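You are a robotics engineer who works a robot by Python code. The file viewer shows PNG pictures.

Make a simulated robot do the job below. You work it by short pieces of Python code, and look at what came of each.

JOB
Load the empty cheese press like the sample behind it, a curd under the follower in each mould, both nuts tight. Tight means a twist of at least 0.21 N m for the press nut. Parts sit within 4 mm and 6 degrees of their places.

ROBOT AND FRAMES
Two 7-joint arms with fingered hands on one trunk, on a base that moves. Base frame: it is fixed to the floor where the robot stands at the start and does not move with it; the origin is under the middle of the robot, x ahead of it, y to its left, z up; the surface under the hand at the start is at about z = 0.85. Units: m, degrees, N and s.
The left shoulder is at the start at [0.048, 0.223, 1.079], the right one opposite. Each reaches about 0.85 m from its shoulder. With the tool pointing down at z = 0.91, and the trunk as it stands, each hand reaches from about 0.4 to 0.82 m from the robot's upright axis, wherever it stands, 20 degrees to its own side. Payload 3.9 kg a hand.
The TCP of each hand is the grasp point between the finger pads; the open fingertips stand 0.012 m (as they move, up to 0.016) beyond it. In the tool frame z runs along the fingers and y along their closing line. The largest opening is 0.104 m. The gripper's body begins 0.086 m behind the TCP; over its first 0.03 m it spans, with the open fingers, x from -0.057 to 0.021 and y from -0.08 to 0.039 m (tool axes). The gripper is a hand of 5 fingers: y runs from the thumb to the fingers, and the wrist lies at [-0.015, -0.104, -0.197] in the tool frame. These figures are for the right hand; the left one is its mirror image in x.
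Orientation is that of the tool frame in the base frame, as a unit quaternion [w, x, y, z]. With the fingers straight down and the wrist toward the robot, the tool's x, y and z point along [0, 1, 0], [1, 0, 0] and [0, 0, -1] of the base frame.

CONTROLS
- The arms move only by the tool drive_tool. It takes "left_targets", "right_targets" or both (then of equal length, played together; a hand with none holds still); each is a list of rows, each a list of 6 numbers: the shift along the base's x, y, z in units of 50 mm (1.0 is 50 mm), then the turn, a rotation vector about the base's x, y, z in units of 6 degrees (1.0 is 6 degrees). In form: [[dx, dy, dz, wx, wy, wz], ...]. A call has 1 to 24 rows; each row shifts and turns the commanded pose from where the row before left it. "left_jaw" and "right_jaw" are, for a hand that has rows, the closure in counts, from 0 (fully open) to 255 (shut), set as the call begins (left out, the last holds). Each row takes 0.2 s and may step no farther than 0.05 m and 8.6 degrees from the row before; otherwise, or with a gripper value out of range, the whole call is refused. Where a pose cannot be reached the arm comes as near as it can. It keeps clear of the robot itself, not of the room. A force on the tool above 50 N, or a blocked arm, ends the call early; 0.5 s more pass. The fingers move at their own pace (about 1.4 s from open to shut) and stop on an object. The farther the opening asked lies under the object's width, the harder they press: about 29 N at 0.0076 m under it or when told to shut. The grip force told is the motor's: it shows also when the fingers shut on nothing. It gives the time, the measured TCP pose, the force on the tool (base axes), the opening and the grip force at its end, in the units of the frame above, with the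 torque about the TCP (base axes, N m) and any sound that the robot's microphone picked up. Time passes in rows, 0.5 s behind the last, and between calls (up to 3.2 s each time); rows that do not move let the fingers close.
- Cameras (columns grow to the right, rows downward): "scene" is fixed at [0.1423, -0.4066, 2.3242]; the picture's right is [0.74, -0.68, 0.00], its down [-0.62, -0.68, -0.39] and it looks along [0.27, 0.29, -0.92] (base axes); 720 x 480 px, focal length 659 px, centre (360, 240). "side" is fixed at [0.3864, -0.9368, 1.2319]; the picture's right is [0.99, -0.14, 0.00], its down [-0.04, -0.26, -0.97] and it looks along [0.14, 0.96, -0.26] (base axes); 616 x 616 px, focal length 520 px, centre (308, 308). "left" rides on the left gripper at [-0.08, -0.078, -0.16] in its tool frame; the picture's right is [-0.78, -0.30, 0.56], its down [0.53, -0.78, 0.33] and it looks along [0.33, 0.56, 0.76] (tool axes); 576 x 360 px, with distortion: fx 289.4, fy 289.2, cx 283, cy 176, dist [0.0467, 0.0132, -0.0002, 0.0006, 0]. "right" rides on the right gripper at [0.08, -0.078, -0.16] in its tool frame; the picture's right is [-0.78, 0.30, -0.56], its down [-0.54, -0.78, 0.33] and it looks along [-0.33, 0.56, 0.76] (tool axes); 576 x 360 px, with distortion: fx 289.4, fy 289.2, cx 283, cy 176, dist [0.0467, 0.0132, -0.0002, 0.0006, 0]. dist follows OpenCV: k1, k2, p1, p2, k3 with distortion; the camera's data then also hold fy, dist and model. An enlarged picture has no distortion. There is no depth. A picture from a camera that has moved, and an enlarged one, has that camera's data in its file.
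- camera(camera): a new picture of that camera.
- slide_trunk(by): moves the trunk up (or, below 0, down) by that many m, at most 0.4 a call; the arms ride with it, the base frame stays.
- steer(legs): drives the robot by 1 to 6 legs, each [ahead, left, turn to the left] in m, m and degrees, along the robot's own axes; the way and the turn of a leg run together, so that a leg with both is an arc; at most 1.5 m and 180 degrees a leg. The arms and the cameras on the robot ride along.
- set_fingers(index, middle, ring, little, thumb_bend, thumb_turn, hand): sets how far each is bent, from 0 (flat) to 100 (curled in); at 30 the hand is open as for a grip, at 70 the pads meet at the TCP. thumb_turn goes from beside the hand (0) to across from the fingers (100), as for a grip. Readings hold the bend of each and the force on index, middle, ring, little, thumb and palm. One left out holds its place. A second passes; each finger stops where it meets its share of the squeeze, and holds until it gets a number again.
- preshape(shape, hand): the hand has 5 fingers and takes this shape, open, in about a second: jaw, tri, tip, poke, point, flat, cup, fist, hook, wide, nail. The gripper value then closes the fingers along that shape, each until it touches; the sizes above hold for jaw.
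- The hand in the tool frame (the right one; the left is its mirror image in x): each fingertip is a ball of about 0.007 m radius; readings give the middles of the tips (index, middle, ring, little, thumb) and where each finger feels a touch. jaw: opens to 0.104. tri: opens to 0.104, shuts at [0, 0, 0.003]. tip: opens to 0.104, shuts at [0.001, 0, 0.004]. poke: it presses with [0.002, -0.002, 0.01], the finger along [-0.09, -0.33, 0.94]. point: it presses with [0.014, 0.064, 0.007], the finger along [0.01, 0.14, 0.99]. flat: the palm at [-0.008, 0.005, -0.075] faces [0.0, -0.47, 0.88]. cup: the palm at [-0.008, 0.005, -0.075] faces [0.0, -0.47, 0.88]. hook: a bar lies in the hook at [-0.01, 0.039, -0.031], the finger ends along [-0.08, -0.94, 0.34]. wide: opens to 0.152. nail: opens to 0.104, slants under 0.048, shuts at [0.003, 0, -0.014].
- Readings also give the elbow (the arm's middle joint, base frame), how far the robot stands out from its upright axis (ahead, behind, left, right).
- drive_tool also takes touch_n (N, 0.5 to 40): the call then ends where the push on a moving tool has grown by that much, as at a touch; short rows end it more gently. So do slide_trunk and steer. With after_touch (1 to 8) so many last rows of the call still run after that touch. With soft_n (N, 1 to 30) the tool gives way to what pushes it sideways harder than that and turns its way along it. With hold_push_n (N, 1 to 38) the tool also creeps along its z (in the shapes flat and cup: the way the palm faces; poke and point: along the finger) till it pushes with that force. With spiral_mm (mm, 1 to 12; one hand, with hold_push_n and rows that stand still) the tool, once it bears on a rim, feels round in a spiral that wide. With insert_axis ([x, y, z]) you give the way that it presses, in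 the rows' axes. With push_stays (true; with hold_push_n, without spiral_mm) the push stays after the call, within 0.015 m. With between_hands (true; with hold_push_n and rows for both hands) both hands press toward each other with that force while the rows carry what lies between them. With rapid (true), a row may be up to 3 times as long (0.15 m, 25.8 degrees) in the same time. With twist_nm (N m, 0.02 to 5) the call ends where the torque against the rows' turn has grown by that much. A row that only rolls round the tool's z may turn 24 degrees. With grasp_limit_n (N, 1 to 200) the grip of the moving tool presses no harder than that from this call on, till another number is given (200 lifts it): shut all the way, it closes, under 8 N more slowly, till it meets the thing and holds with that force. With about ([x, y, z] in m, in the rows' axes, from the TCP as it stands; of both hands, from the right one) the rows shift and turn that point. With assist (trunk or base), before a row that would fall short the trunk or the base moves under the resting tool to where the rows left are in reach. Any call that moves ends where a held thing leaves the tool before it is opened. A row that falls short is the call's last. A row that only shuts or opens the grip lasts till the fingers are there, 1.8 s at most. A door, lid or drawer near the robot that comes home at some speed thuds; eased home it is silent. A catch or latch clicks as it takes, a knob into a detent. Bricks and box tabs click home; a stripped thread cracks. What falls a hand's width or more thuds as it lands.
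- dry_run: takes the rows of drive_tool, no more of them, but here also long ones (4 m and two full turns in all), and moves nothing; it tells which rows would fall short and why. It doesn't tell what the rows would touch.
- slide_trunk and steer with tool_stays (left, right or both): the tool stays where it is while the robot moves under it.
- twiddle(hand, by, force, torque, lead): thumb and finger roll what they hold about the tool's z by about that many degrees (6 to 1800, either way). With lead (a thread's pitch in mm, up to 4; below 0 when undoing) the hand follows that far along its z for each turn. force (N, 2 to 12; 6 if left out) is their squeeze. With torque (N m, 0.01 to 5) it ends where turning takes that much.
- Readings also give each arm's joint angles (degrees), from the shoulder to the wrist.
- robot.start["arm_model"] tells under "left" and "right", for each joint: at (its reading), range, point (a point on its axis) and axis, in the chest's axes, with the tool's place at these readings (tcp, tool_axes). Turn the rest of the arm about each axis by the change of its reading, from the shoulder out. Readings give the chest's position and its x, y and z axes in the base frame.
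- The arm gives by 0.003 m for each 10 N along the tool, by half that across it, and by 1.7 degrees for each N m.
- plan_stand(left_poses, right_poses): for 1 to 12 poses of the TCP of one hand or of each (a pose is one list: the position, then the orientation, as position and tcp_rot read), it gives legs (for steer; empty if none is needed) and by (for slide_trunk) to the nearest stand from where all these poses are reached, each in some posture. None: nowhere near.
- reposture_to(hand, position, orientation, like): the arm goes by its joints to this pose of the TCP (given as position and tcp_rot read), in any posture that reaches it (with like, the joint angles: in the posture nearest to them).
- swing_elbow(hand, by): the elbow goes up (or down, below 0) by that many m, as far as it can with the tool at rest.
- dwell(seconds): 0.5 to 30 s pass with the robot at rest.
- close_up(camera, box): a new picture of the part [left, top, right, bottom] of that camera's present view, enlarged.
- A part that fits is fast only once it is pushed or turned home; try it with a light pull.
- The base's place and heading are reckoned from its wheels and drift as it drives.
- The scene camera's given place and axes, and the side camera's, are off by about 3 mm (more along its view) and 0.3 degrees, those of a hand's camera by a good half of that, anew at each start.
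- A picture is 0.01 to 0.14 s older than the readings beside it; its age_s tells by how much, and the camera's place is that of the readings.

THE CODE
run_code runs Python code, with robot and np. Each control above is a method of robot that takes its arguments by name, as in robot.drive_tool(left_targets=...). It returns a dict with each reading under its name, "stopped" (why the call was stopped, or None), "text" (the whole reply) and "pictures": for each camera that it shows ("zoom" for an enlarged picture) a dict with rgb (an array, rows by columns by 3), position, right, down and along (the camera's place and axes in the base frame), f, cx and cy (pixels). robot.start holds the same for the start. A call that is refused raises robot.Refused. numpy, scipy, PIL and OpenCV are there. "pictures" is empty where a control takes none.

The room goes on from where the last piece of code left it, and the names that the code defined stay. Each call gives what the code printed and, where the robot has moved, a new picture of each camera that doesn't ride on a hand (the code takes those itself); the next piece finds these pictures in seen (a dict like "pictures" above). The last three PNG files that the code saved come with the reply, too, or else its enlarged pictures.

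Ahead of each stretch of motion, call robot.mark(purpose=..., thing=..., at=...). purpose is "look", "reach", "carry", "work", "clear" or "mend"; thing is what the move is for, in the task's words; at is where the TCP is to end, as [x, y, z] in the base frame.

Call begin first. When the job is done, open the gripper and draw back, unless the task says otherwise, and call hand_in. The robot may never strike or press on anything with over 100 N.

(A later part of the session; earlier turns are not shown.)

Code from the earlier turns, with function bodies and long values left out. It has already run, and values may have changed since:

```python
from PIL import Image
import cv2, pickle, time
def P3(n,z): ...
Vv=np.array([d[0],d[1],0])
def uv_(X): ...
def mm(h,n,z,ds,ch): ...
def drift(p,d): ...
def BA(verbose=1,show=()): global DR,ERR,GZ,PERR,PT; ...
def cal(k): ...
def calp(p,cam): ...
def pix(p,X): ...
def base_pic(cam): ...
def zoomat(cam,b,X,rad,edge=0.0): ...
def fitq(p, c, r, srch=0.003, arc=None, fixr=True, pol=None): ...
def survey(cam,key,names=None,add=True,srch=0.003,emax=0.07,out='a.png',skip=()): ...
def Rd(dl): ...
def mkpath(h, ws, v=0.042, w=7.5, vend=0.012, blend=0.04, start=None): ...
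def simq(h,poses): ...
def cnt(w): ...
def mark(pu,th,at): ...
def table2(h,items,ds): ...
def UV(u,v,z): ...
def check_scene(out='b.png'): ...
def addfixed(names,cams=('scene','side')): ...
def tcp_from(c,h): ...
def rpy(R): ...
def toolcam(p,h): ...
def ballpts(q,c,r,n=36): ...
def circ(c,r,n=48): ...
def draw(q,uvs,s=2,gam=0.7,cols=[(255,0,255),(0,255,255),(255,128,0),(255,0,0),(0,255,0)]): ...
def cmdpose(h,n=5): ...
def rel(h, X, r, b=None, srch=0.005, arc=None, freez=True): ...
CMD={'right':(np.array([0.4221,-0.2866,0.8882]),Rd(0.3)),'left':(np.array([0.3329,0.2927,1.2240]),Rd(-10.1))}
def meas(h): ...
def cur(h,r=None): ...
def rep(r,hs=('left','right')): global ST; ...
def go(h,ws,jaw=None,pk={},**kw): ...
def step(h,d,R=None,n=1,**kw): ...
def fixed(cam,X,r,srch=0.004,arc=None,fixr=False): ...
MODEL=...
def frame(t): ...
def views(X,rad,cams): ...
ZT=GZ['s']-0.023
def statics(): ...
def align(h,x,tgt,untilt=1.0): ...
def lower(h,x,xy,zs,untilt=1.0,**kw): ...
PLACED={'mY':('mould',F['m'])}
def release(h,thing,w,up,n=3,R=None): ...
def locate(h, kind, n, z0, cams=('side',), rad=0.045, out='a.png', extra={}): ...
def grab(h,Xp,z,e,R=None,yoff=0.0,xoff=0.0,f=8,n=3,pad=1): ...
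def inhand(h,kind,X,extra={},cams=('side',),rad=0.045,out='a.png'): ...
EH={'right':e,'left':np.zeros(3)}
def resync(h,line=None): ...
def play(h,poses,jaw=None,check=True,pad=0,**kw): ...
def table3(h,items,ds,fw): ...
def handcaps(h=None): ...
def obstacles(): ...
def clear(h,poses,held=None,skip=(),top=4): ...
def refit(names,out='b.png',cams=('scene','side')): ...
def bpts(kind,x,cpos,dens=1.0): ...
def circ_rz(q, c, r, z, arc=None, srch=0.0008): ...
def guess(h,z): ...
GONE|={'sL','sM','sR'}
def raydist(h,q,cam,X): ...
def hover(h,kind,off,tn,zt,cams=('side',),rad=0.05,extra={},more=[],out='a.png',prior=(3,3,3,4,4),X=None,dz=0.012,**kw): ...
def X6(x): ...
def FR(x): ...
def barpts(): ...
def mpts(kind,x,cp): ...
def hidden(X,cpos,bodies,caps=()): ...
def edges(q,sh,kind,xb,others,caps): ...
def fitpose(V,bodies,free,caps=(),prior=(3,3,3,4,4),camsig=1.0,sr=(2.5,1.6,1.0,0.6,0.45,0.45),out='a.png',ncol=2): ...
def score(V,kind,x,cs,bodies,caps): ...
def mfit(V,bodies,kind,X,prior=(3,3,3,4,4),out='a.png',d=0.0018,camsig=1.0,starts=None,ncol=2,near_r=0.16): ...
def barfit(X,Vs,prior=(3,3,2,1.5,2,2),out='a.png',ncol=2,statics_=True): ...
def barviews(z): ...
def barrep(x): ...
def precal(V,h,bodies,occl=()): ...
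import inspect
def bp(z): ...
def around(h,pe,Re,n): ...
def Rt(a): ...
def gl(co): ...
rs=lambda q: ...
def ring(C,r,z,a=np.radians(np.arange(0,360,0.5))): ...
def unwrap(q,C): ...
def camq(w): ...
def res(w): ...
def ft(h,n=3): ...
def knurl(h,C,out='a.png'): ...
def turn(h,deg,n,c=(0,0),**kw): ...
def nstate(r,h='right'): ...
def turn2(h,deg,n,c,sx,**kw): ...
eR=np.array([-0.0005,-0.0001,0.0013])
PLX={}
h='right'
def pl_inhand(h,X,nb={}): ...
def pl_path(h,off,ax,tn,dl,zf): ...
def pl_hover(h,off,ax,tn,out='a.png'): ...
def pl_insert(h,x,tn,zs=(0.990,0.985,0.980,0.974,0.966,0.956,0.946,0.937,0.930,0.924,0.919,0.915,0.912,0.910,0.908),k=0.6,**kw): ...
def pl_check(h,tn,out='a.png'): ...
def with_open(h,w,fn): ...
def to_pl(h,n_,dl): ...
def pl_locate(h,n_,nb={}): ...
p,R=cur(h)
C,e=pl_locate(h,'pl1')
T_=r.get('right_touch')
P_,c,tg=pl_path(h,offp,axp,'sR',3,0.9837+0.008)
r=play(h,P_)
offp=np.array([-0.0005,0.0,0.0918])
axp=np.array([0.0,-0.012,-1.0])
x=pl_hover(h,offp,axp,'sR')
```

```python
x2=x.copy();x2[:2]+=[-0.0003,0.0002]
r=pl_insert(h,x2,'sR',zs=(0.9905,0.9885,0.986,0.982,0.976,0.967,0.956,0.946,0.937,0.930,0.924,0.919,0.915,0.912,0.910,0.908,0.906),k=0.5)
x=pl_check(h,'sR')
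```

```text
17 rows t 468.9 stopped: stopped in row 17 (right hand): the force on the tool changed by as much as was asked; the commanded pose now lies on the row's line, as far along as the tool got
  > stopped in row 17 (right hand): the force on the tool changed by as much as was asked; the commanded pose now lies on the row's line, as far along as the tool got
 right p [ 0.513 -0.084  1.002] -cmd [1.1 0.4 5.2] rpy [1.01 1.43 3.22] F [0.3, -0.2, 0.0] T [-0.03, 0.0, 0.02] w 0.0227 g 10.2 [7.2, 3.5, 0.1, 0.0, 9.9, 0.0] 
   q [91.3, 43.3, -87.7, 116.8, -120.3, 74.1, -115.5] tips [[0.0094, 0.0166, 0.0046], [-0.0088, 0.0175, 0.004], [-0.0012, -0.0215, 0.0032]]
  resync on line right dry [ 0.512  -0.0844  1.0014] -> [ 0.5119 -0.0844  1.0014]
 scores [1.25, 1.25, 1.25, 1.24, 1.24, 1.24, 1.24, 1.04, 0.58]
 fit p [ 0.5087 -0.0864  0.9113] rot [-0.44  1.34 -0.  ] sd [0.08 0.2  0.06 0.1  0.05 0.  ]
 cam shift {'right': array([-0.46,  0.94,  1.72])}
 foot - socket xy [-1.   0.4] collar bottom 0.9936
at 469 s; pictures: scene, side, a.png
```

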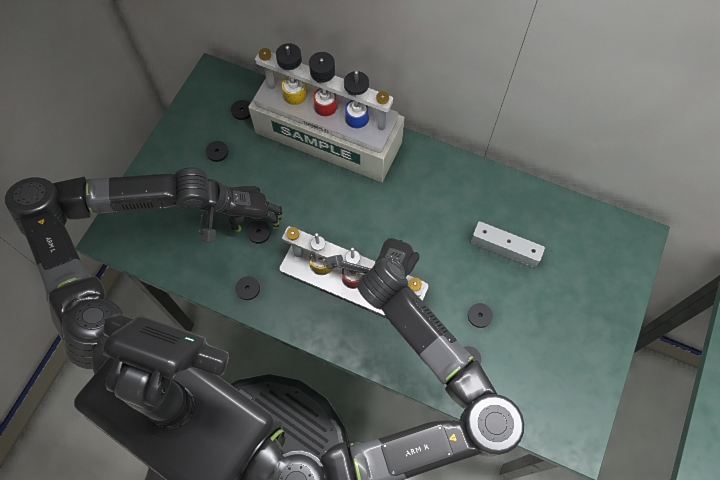

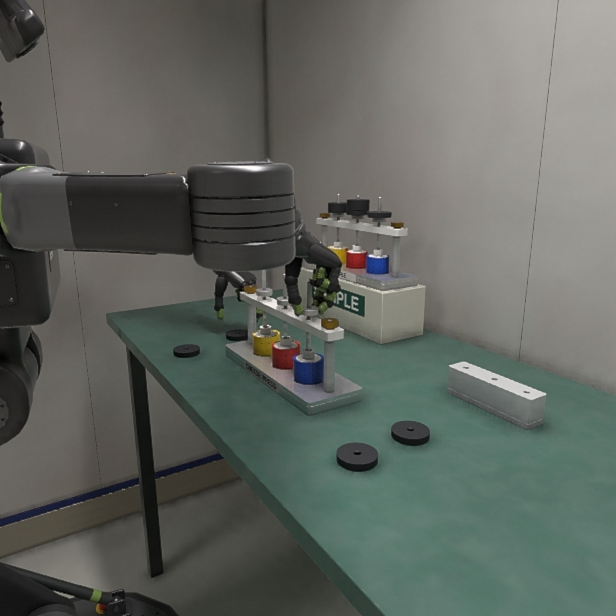

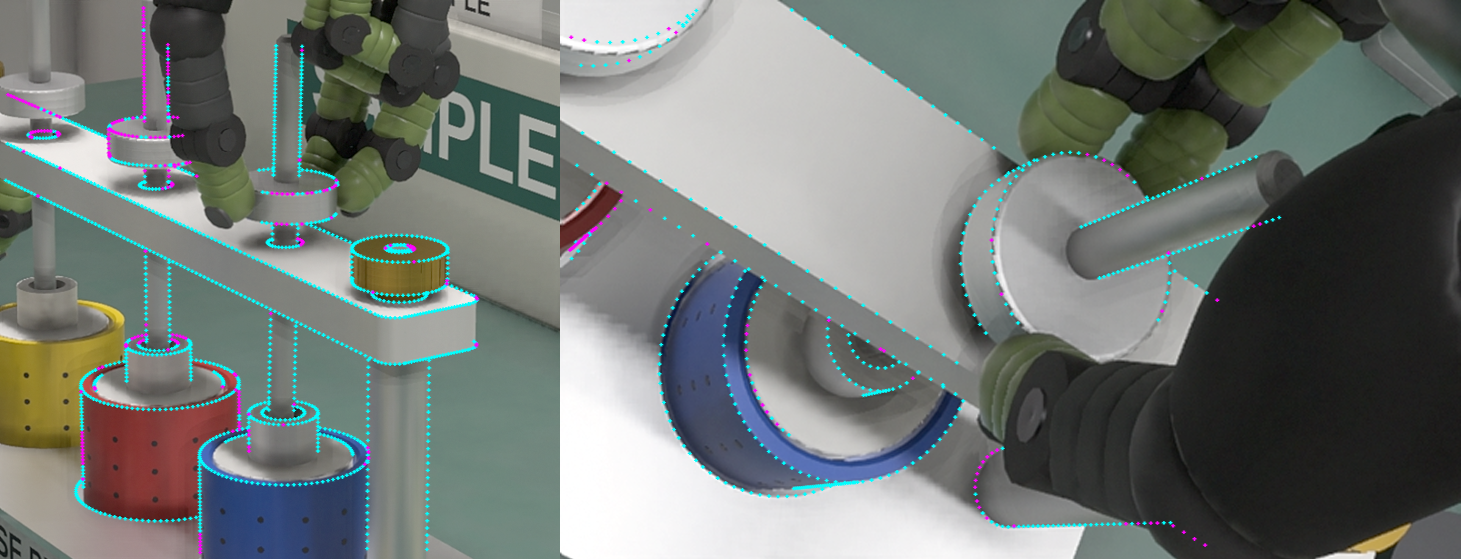

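```python
PLACED['pB']=('plungerF',x)
table2('right',[('wR1',0.866),('wR2',0.866),('wL1',0.866),('wL1',1.0)],[-40,-30,-20,-10,0,10,20,30,40,50,60,70])
def to_w(h,n_,dl,eh,via=[],zc=1.085,go_=True):
    p,R=cur(h);Rn=Rd(dl);hv=P3(n_,0.895)-eh
    ws=[(np.r_[p[:2],max(zc,p[2]+0.04)],Rd(rpy(R)[2]),0.02)]+via+[(np.r_[hv[:2],1.0 if via else 1.05],Rn,0.07),(hv,Rn)]
    P_=[(p,R)]+mkpath(h,ws);c=with_open(h,0.072,lambda:clear(h,P_[2:],top=4));print(len(P_),[np.round(uv_(a[0]),3) for a in P_[1:6]])
    return P_,c
P_,c=to_w(h,'wR1',-10,eR,zc=1.09)
assert c>0.005
mark('reach','weight',P3('wR1',0.8653))
r=play(h,P_,jaw=cnt(0.072))
Xp,e=locate(h,'weight','wR1',ZT,cams=('side',),rad=0.045)
q=views(UV(0.763,0.016,1.11),0.13,['side'])[0];q2=views(UV(0.763,0.016,1.08),0.13,['scene'])[0]
Image.fromarray(np.concatenate([cv2.resize(q['rgb'],(800,800)),cv2.resize(q2['rgb'],(1200,800))],1)).save('c.png')
```

```text
right         -40  -30  -20  -10    0   10   20   30   40   50   60   70
wR1@0.866    27j5 27j5 30j5 35j5 29j7 10j7    .    .    .    .    .    .
wR2@0.866    19j5 20j5 22j5 28j5 31j4 14j7    .    .    .    .    .    .
wL1@0.866     0j2  0j2  1j2  4j2  7j2 11j2 15j2 19j2 22j5 25j2 26j2 25j2
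wL1@1.0       0j2  0j2  2j2  6j2  9j2 13j2 16j2 20j2 23j2 26j2 27j2 25j7
 clearance [('wR1', 22, 'hand', 11), ('pB0', 22, 'hand', 0), ('pB1', 23, 'hand', 0), ('wR2', 37, 'hand', 11)] margins ((28, 4), np.float64(0.0002))
14 [array([ 0.435, -0.282,  1.019]), array([ 0.435, -0.282,  1.053]), array([ 0.437, -0.294,  1.087]), array([ 0.444, -0.334,  1.081]), array([ 0.45 , -0.373,  1.074])]
14 rows t 474.0 stopped: None
 right p [ 0.6354 -0.2741  0.8946] -cmd [ 1.5 -1.2  0.9] rpy [ 0.32 -0.04 -9.8 ] F [-0.2, -0.2, -0.3] T [0.0, 0.03, -0.02] w 0.0737 g 0.1 [0.1, 0.0, 0.0, 0.1, 0.0, 0.0] 
   q [77.7, 60.9, -89.5, 97.4, -125.6, 51.5, -131.0] tips [[0.0096, 0.0435, 0.004], [-0.0094, 0.0431, 0.0043], [0.0004, -0.0453, 0.0034]]
 fit p [ 0.6334 -0.273   0.8518] rot [-0. -0.  0.] sd [0.08 0.18 0.1  0.01 0.01 0.  ]
 cam shift {'right': array([-0.41,  0.67,  0.71])}
 part moved [-0.01 -0.08 -0.03] true TCP [ 0.6339 -0.2736  0.8958] -cmd [ 0.04 -0.75  2.15] rpy [ 0.31 -0.05 -9.72]
at 474 s; pictures: scene, side, a.png, c.png
```

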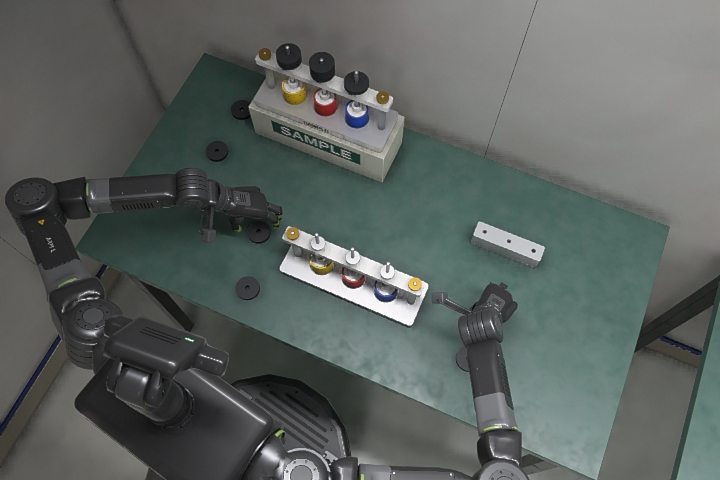

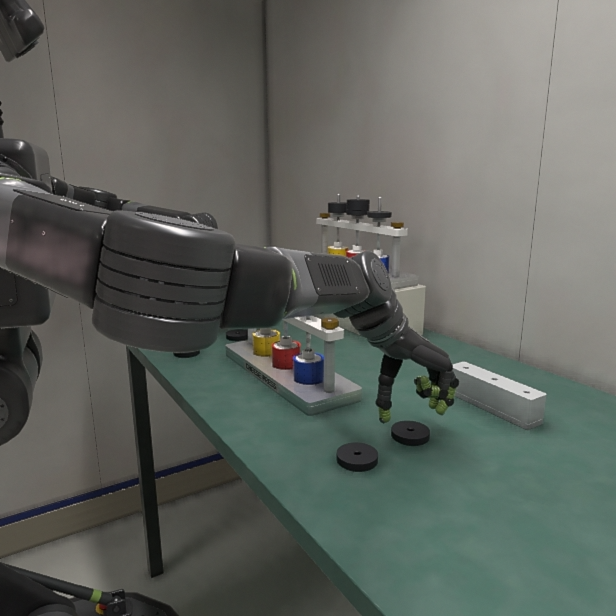

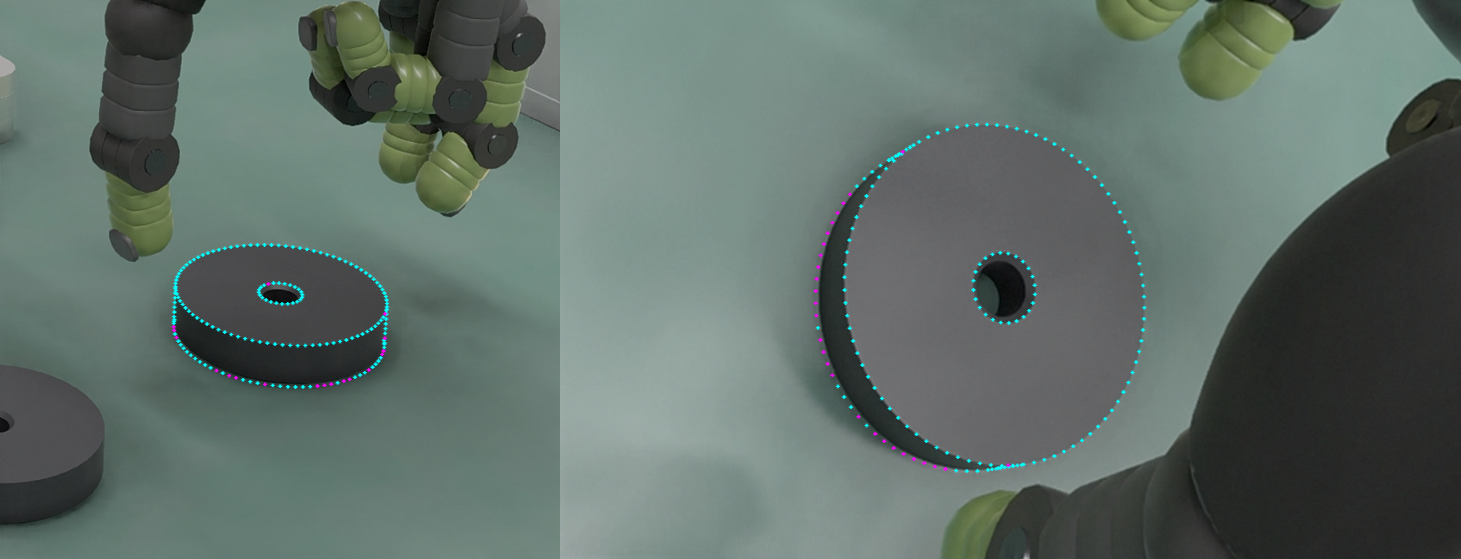

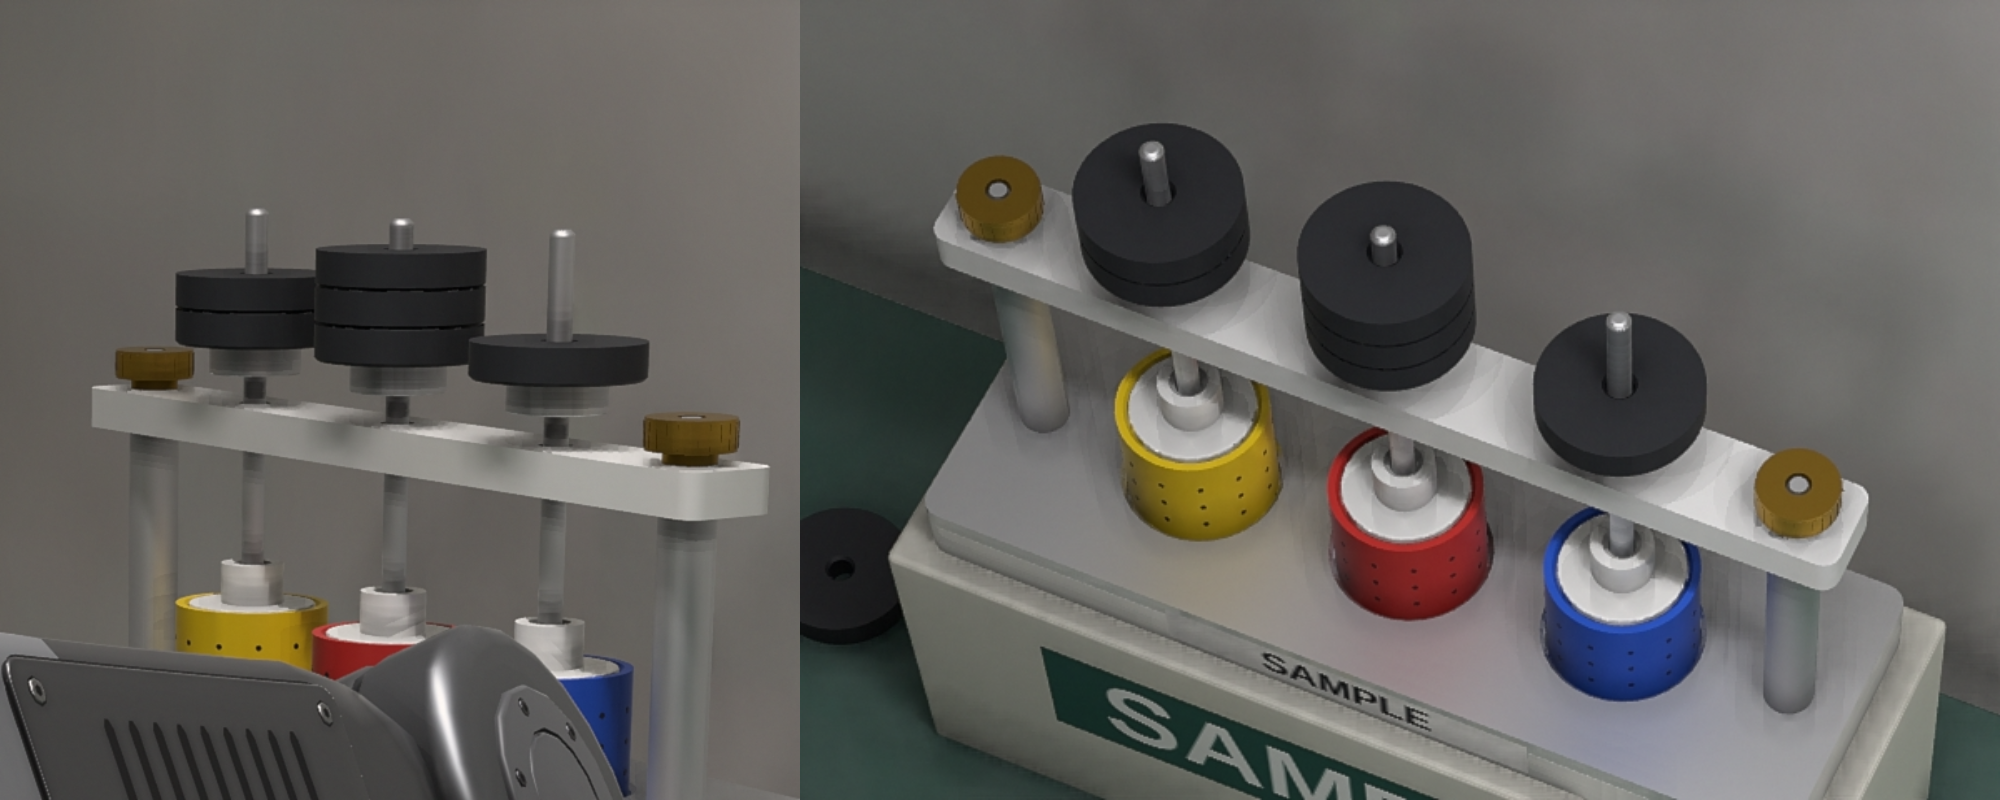

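```python
r=grab(h,Xp,0.8644,0.7*e+0.3*np.array([-0.0003,-0.0002,0.0005]),yoff=0.0008,f=13,pad=2);nstate(r,h)
offw=inhand(h,'weight',Xp,rad=0.04)
MODEL['plungerF']={'solid':[(4,2,137.5),(16,82.3,92.3)],'circ':[(15.8,92.1),(15.8,82.5),(2.9,137.6)],'side':[(4,17,81),(4,94,135),(16,83.3,91.3)]}
def rods(names,cams=('scene','side'),out='b.png'):
    V=[]
    for n_ in names:V+=views(PLACED[n_][1][:3]+[0,0,0.09],0.055,list(cams))
    F_,cs_=fitpose(V,{**statics(),**PLACED},names,handcaps(),prior=(1.5,1.5,1,1.5,1.5),out=out,ncol=2)
    for n_ in names:PLACED[n_]=(PLACED[n_][0],F_[n_]);print(' top',n_,F_[n_][:3]+FR(F_[n_])@[0,0,0.1376])
rods(['pY','pR','pB'],cams=('scene',))
```

```text
3 rows t 474.9 stopped: None
 right p [ 0.634  -0.2732  0.8639] -cmd [-0.2 -0.9  1.2] rpy [ 0.32 -0.04 -9.8 ] F [-0.2, -1.8, 0.1] T [0.0, 0.02, 0.01] w 0.0737 g 0.2 [0.0, 0.0, 0.0, 0.0, 0.0, 0.0] 
   q [74.4, 59.6, -90.3, 95.5, -129.0, 48.3, -129.0] tips [[0.0096, 0.0435, 0.004], [-0.0094, 0.0431, 0.0043], [0.0004, -0.0453, 0.0034]]
2 rows t 476.7 stopped: None
 right p [ 0.6337 -0.2732  0.8641] -cmd [-0.5 -0.9  1.4] rpy [ 0.32 -0.04 -9.8 ] F [0.2, -0.1, -0.1] T [-0.01, -0.01, 0.0] w 0.0471 g 12.9 [5.8, 6.8, 0.0, 0.0, 12.2, 0.0] 
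   q [74.4, 59.6, -90.3, 95.5, -129.0, 48.4, -129.0] tips [[0.0093, 0.03, 0.0039], [-0.0082, 0.0301, 0.0035], [-0.0003, -0.0331, 0.0033]]
 >> Ftool [-0.1  0.2  0.1] Tz 0.0 touch [[7.7, 26.6, 4.8], [-6.7, 25.0, 4.2], [-0.7, -28.8, 2.9]]
 fit p [ 0.6324 -0.2733  0.8519] rot [0.06 0.08 0.  ] sd [0.32 0.13 0.44 0.32 0.37 0.  ]
 cam shift {'right': array([ 0.,  0., -0.])}
 origin in tool [-0.56 -1.69 12.57]
 fit pY [0.443  0.0627 0.9117] rot [-0.73  0.36  0.  ] sd [0.22 0.33 0.87 0.1  0.08 0.  ]
 fit pR [ 0.4762 -0.013   0.9115] rot [-0.86  0.67 -0.  ] sd [0.22 0.26 0.84 0.08 0.07 0.  ]
 fit pB [ 0.5074 -0.0875  0.9114] rot [-0.99  1.49 -0.  ] sd [0.27 0.24 0.89 0.09 0.1  0.  ]
 top pY [0.4438 0.0644 1.0493]
 top pR [ 0.4778 -0.011   1.0491]
 top pB [ 0.511  -0.0851  1.0489]
at 477 s; pictures: scene, side, a.png, b.png
```

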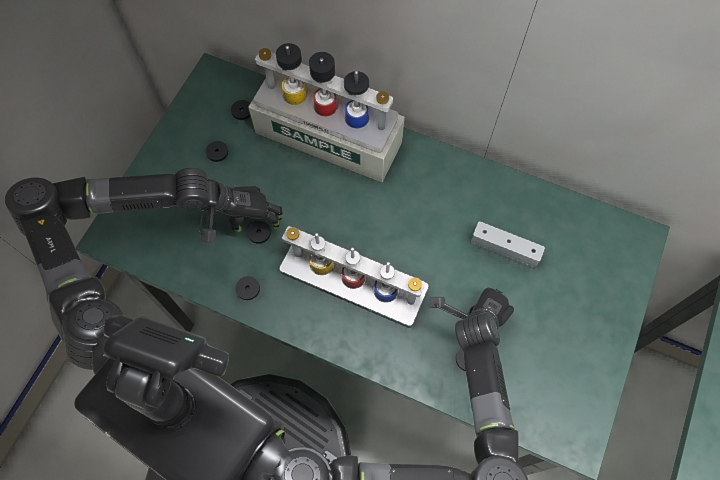

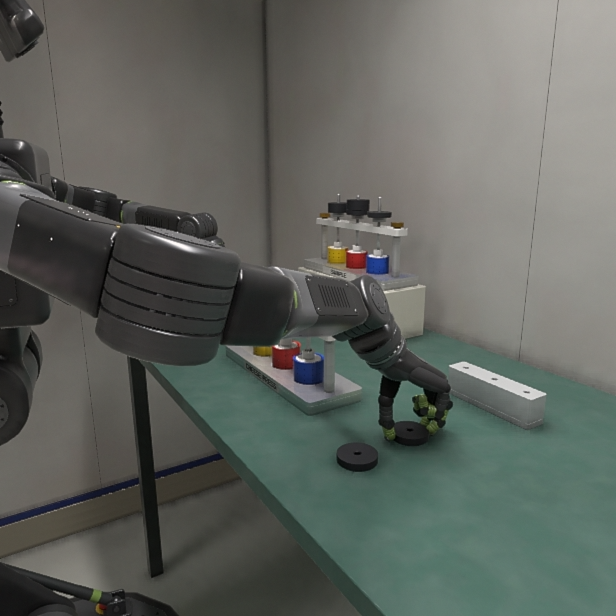

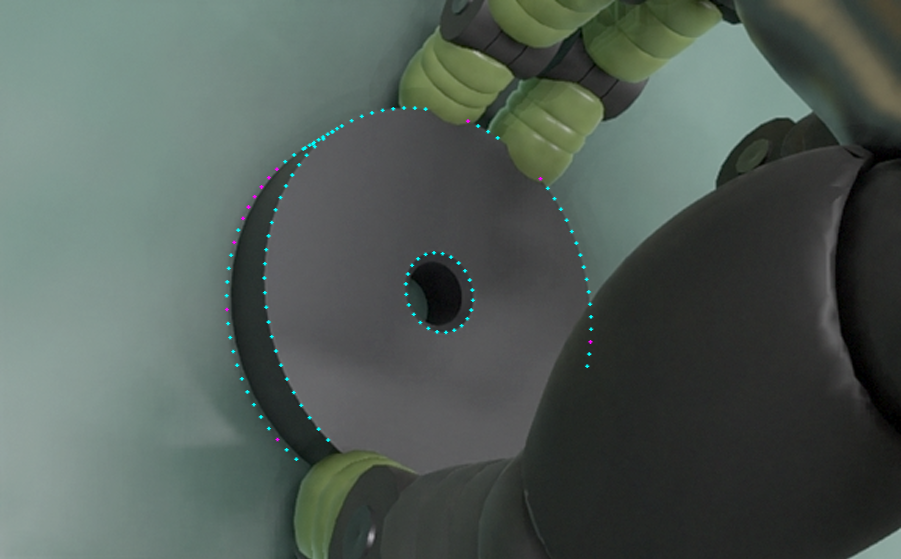

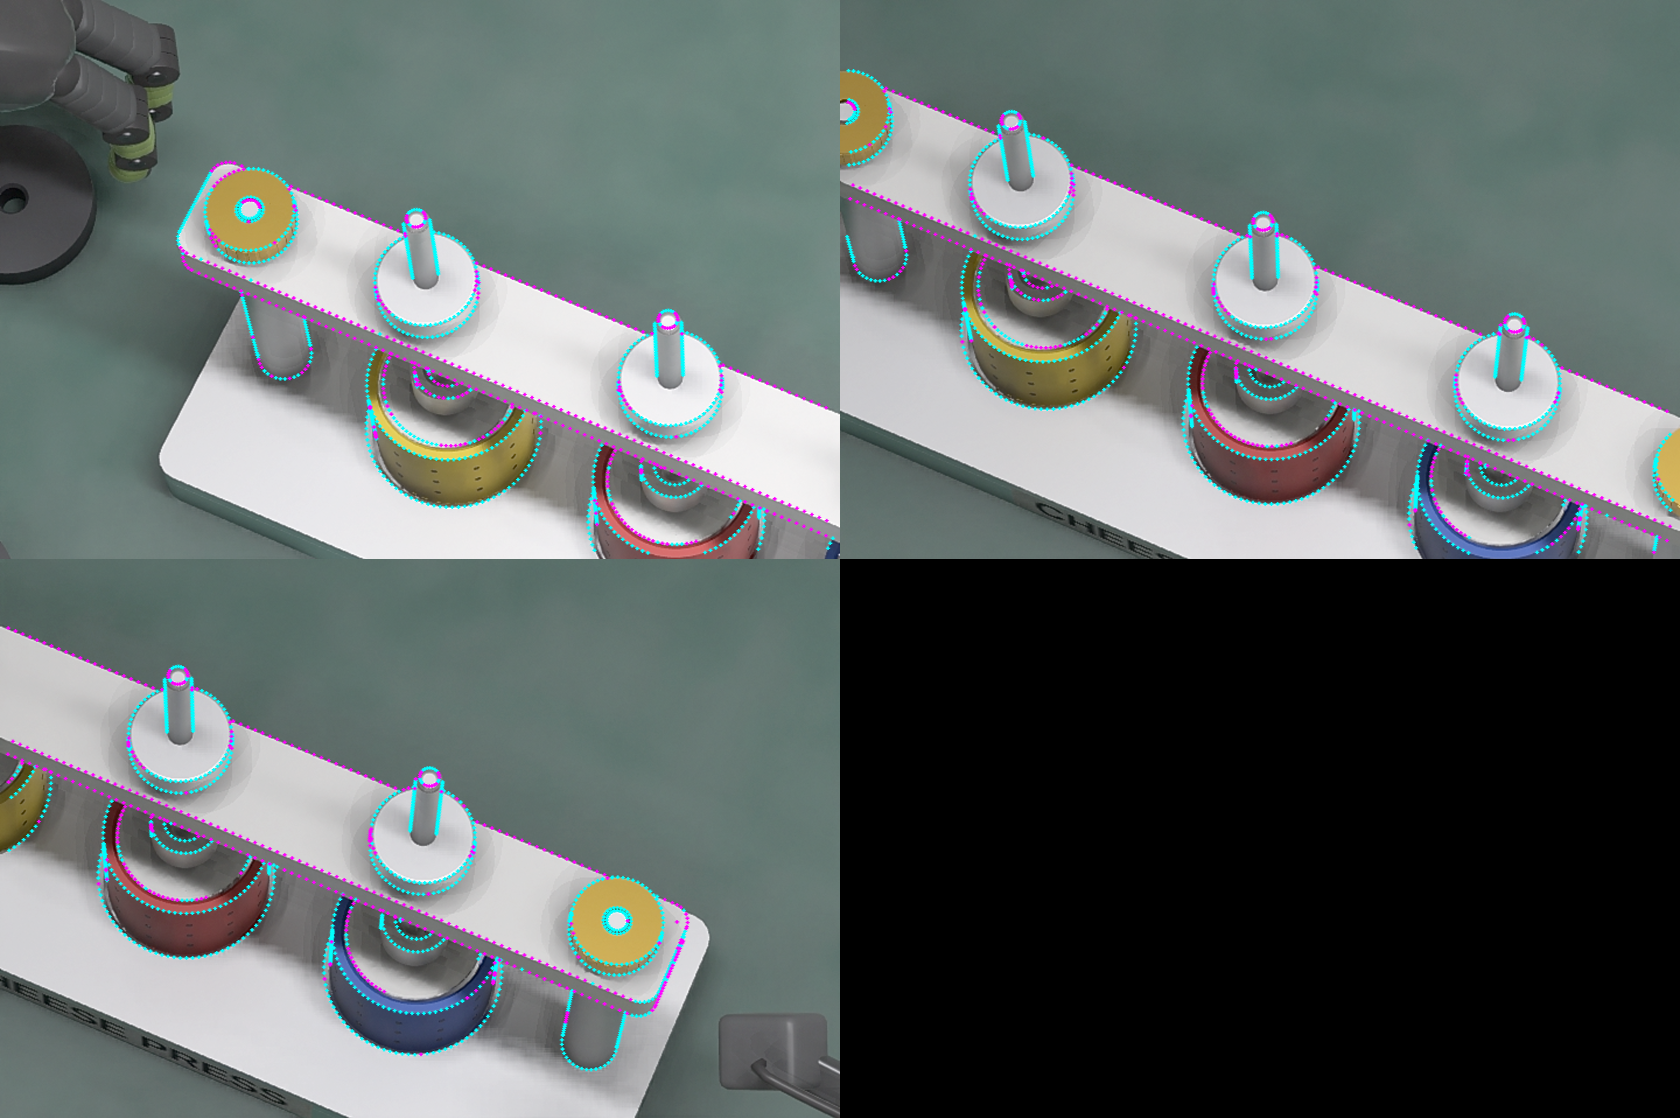

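```python
xb2=barfit(PLACED['bar'][1],views([P3('postL',0.98)-0.02*Vv,P3('postR',0.98)+0.02*Vv],0.04,['scene']),prior=(1,1,.05,.05,.05,.5),out='b.png')[0]
barrep(xb2);PLACED['bar']=('bar',xb2)
def rodpt(n_,z):
    X=PLACED[n_][1];a=FR(X)[:,2];return X[:3]+a*(z-X[2])/a[2]
ZR=1.049
def w_path(h,off,pn,dl,eh,via=[],side=None):
    p,R=cur(h);Rg=Rd(dl);tg=rodpt(pn,ZR+0.006)-Rg@off-eh
    d=p-tg;d[2]=0;d/=np.linalg.norm(d)
    P0=[(p+[0,0,0.006],R)]
    ws=[(p+[0,0,0.07],R,0.05)]+(via or [(tg+d*min(0.16,0.75*np.linalg.norm((p-tg)[:2]))+[0,0,0.022],Rd((rpy(R)[2]+dl)/2),0.06)])+[(tg+[0,0,0.018],Rg,0.018),(tg,Rg)]
    P_=P0+mkpath(h,ws,vend=0.008,start=P0[-1]);c=clear(h,P_,held=([0,0,0],[0,0,off[2]],0.028),top=4);print(len(P_))
    return P_,c,tg
def w_hover(h,off,pn,eh,cams=('side','scene')):
    p,R=cur(h);X=p+R@off+eh
    V=views(X+[0,0,-0.012],0.045,list(cams))+views(X+[0,0,-0.025],0.06,[h])
    x,cs=mfit(V,{**statics(),**PLACED},'weight',X,prior=(2,2,2,3,3),camsig=1.2)
    pt=tcp_from(V[-1]['base'],h)[0]+cs[h];EH[h]=pt-p
    print(' weight - rod top',np.round((x[:3]-rodpt(pn,ZR))*1000,2),'in tool',np.round(R.T@(x[:3]-pt)*1000,1),'e',np.round(EH[h]*1000,1));return x
GONE.add('wR1');eR=np.array([-0.0003,-0.0005,0.0011])
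P_,c,tg=w_path(h,offw,'pR',3,eR)
assert c>0.004
mark('carry','weight',tg-[0,0,0.051])
r=play(h,P_)
x=w_hover(h,offw,'pR',eR)
```

```text
scores [1.43, 1.43, 1.43, 1.43, 1.43, 1.43, 1.43, 1.42, 1.42]
 fit p [ 0.4772 -0.0109  0.9696] rot [ 0.05 -0.39  0.01] sd [0.03 0.04 0.05 0.05 0.05 0.02]
  postL hole foot - stud top (u,v,z mm) [ -0.06   0.89 -28.32]
  postR hole foot - stud top (u,v,z mm) [ -0.2    0.93 -27.74]
  tilt about u,v [-0.11 -0.38]
 clearance [('pR0', 5, 'held', 14), ('pB0', 25, 'held', 10), ('wR2', 36, 'hand', 0), ('nR0', 37, 'held', 6)] margins ((29, 6), np.float64(0.0003))
15
15 rows t 480.8 stopped: None
 right p [ 0.4796 -0.0092  1.0652] -cmd [ 0.1 -0.1 -1.3] rpy [ 0.06 -0.1   3.2 ] F [0.0, -0.8, -1.9] T [-0.03, -0.02, -0.01] w 0.0467 g 12.8 [5.8, 6.3, 0.1, 0.0, 12.5, 0.1] 
   q [98.3, 28.8, -84.3, 113.8, -116.2, 84.3, -107.5] tips [[0.0089, 0.029, 0.0038], [-0.0094, 0.029, 0.0039], [0.0012, -0.0336, 0.0024]]
 scores [1.22, 1.21, 1.21, 1.21, 1.21, 1.21, 1.21, 0.81, 0.67]
 fit p [ 0.4765 -0.0093  1.054 ] rot [0.78 0.76 0.  ] sd [0.07 0.05 0.04 0.1  0.16 0.  ]
 cam shift {'right': array([-0.1 ,  0.76,  1.17])}
 weight - rod top [-1.28  1.69  5.03] in tool [-0.2 -2.1 12.8] e [-1.1  1.   0.4]
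at 481 s; pictures: scene, side, b.png, a.png
```

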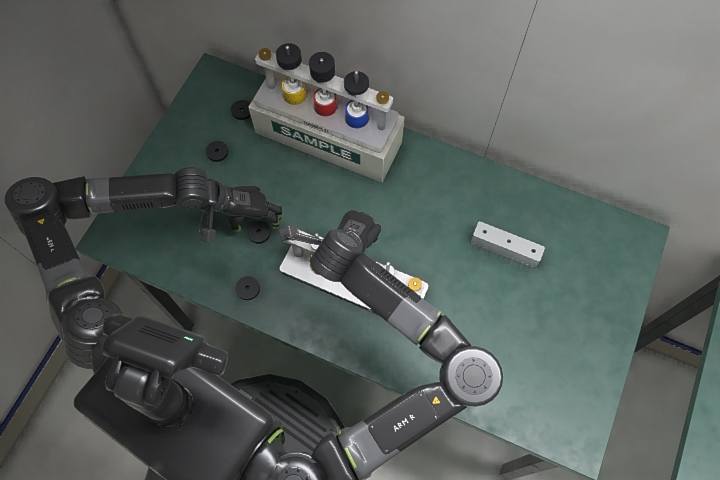

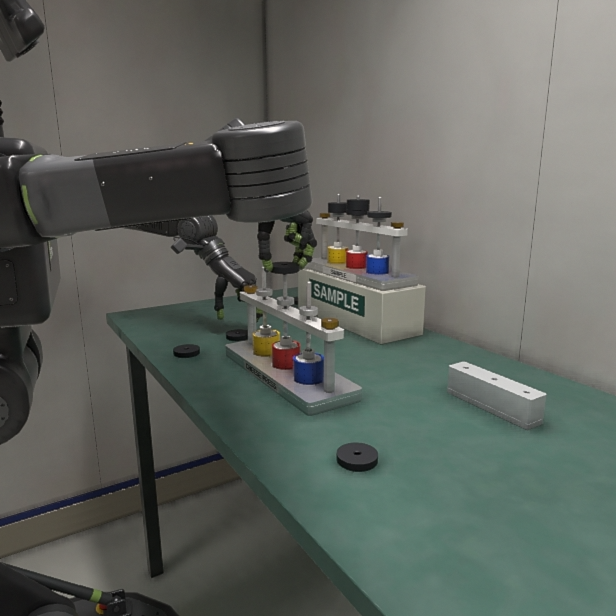

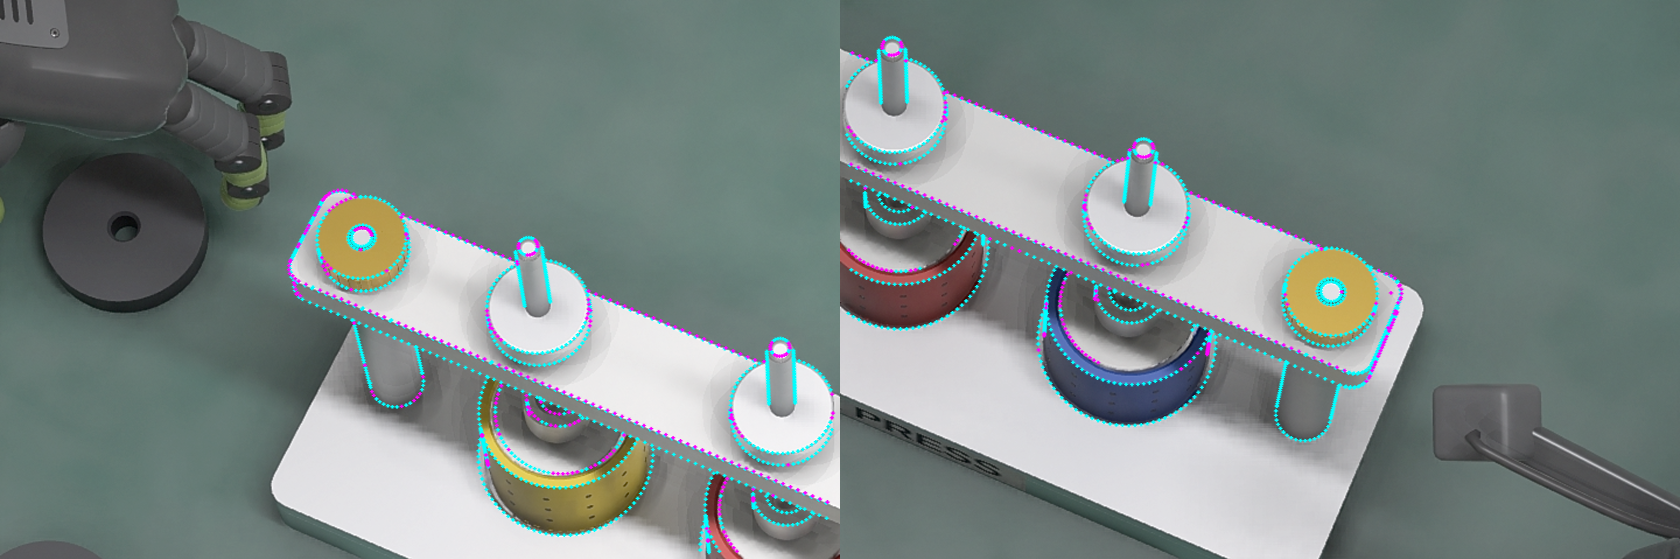

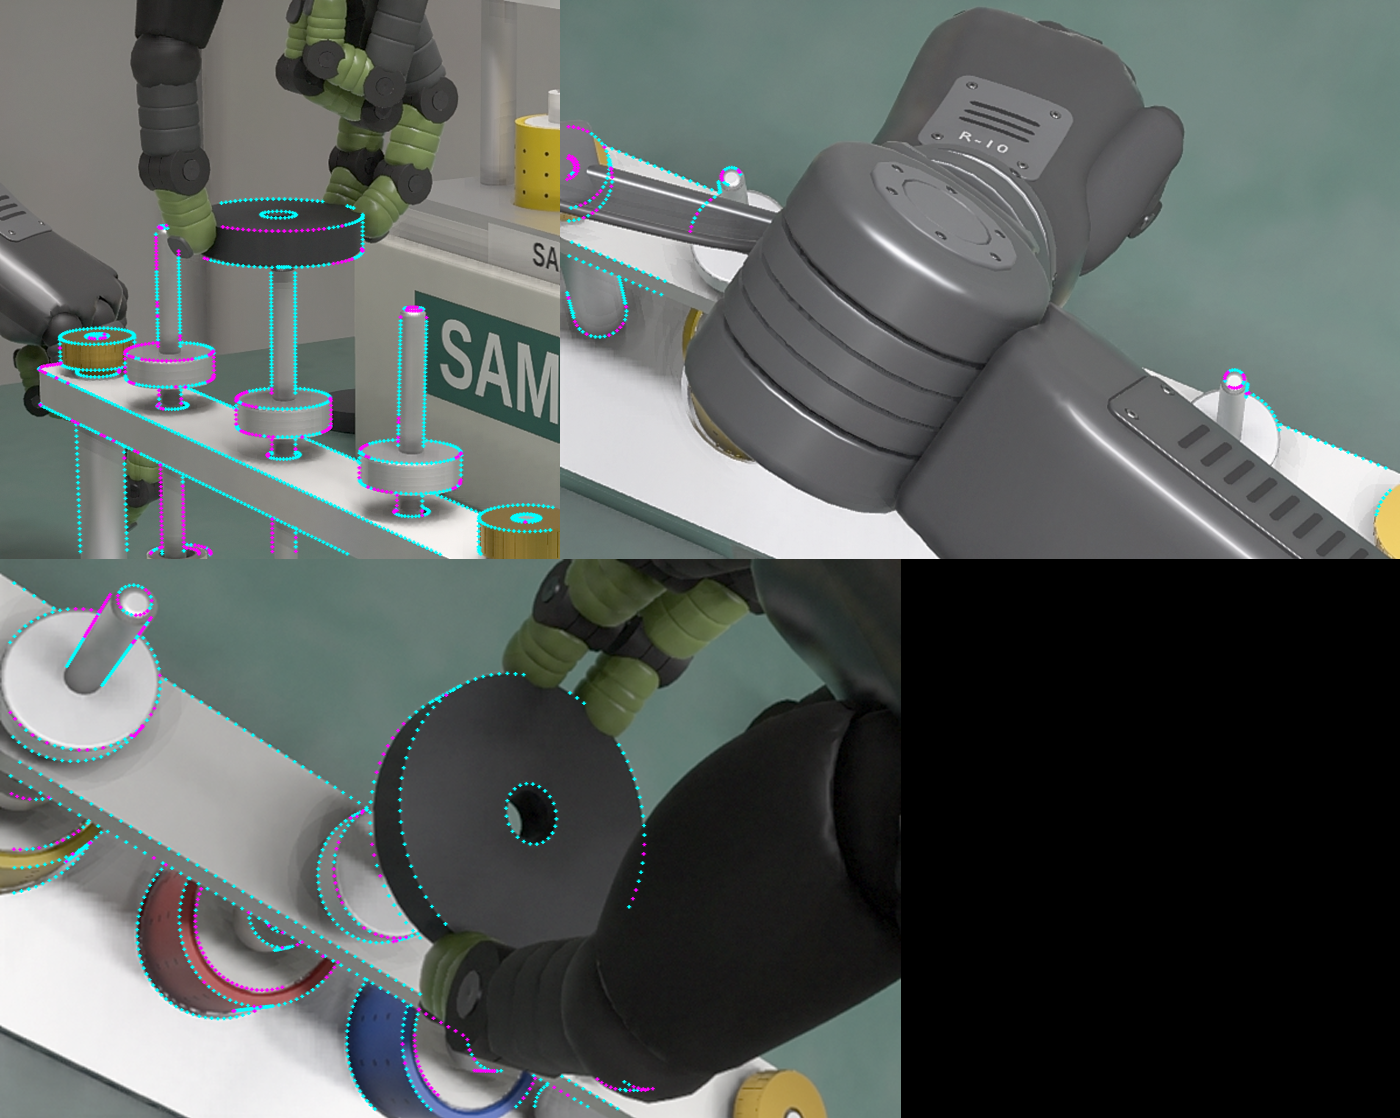

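```python
ZC=1.0037
def w_lower(h,x,pn,level,eh,**kw):
    z1=ZC+0.012*level;x=x.copy();x[:2]-=0.25*(EH[h]-eh)[:2]
    zs=[1.0525,1.0495,1.046]+list(np.arange(1.040,z1+0.007,-0.008))+[z1+0.003,z1,z1-0.002,z1-0.004]
    return play(h,[align(h,x,rodpt(pn,z),0.7) for z in zs],touch_n=3.5,**kw)
def w_check(h,off,pn,level,eh,cams=('side',)):
    X=np.r_[rodpt(pn,ZC+0.012*level),PLACED[pn][1][3:5],0]
    V=views(X[:3]+[0,0,0.005],0.045,list(cams))+views(X[:3],0.06,[h])
    x,cs=mfit(V,{**statics(),**PLACED},'weight',X,prior=(2,2,2,3,3),camsig=1.5)
    print(' weight - seat',np.round((x[:3]-X[:3])*1000,2));return x
r=w_lower(h,x,'pR',0,eR)
x=w_check(h,offw,'pR',0,eR)
```

```text
11 rows t 483.9 stopped: None
 right p [ 0.4796 -0.0115  1.0141] -cmd [-0.2 -0.4  1.9] rpy [-0.55 -0.2   3.21] F [0.4, 0.4, 1.3] T [-0.02, 0.04, 0.0] w 0.0467 g 13.1 [6.3, 7.4, 0.0, 0.0, 13.2, 0.0] 
   q [93.4, 29.3, -88.4, 115.3, -123.4, 81.4, -105.0] tips [[0.0089, 0.029, 0.0038], [-0.0083, 0.0289, 0.0039], [0.0004, -0.0349, 0.0036]]
 scores [1.2, 1.18, 1.17, 1.17, 1.17, 1.16, 1.16, 1.16, 1.1]
 fit p [ 0.4771 -0.0121  1.0033] rot [ 0.    0.13 -0.  ] sd [0.07 0.05 0.04 0.11 0.14 0.  ]
 cam shift {'right': array([0.04, 0.08, 1.35])}
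 weight - seat [-0.21 -0.46 -0.37]
at 484 s; pictures: scene, side, a.png
```

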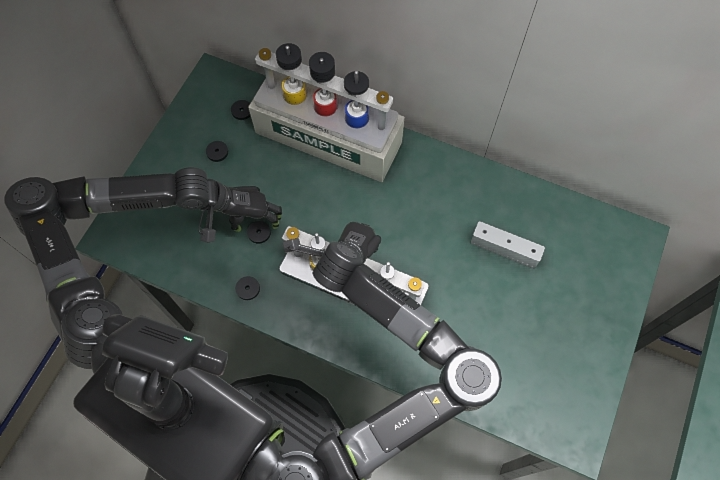

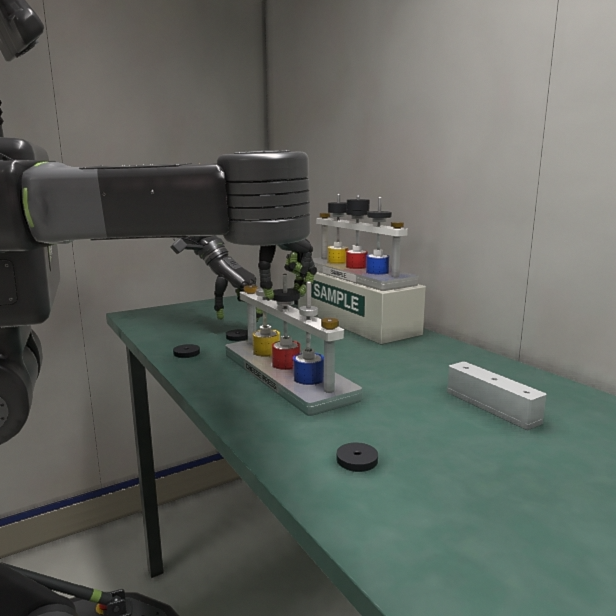

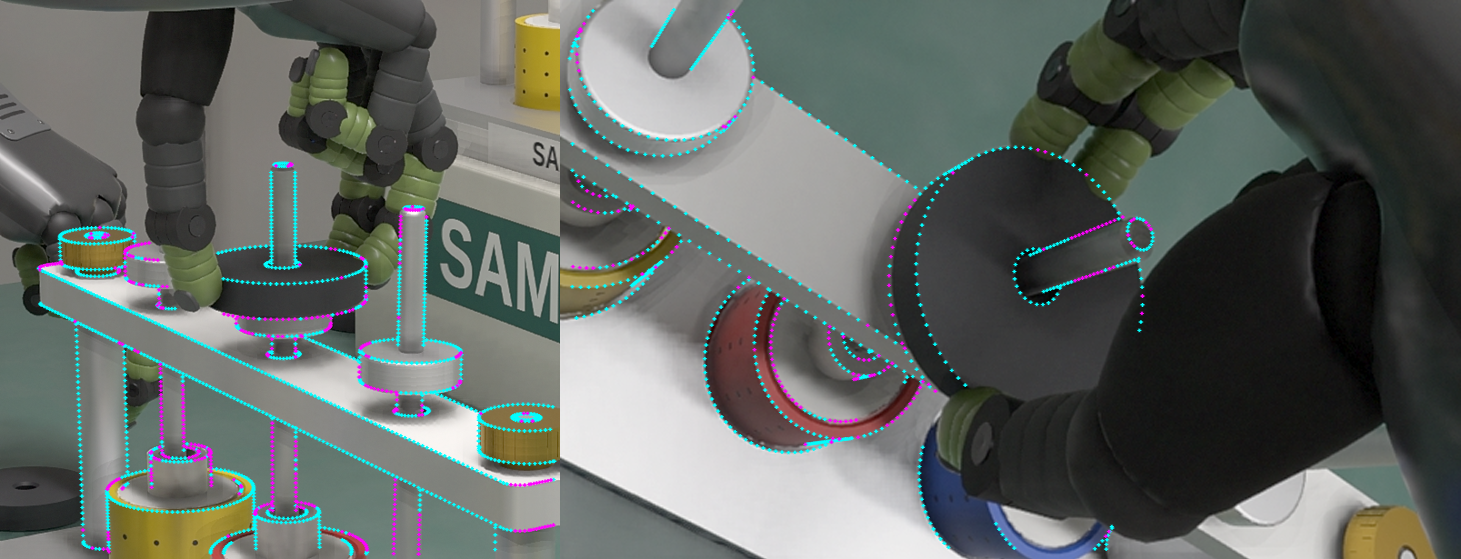

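```python
PLACED['w1']=('weight',x)
P_,c=to_w(h,'wR2',-5,eR,zc=1.095,via=[(UV(0.40,-0.37,1.09),Rd(-3),0.06)])
assert c>0.003
mark('reach','weight',P3('wR2',0.8644))
r=play(h,P_,jaw=cnt(0.072))
Xp,e=locate(h,'weight','wR2',ZT,cams=('side',),rad=0.045)
```

```text
clearance [('w10', 14, 'hand', 0), ('wR2', 22, 'hand', 13), ('pR0', 27, 'hand', 0), ('pR1', 30, 'hand', 0)] margins ((21, 4), np.float64(0.0))
16 [array([ 0.435, -0.202,  1.029]), array([ 0.435, -0.202,  1.063]), array([ 0.432, -0.217,  1.094]), array([ 0.424, -0.255,  1.093]), array([ 0.416, -0.294,  1.092])]
16 rows t 489.1 stopped: None
 right p [ 0.5411 -0.3246  0.894 ] -cmd [-0.1  0.   0.1] rpy [-0.23  0.12 -4.81] F [-0.4, 0.4, 0.0] T [0.02, 0.02, 0.0] w 0.074 g 0.1 [0.0, 0.0, 0.0, 0.1, 0.1, 0.1] 
   q [78.8, 78.8, -94.9, 116.6, -127.5, 47.1, -132.5] tips [[0.008, 0.043, 0.0038], [-0.0085, 0.043, 0.0048], [-0.0002, -0.0445, 0.0034]]
 fit p [ 0.5408 -0.3252  0.8518] rot [-0. -0.  0.] sd [0.06 0.17 0.1  0.01 0.01 0.  ]
 cam shift {'right': array([-0.82,  0.41,  2.1 ])}
 part moved [-0.06 -0.09 -0.03] true TCP [ 0.5397 -0.325   0.8949] -cmd [-1.51 -0.34  1.05] rpy [ 0.06  0.2  -4.73]
at 489 s; pictures: scene, side, a.png
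```

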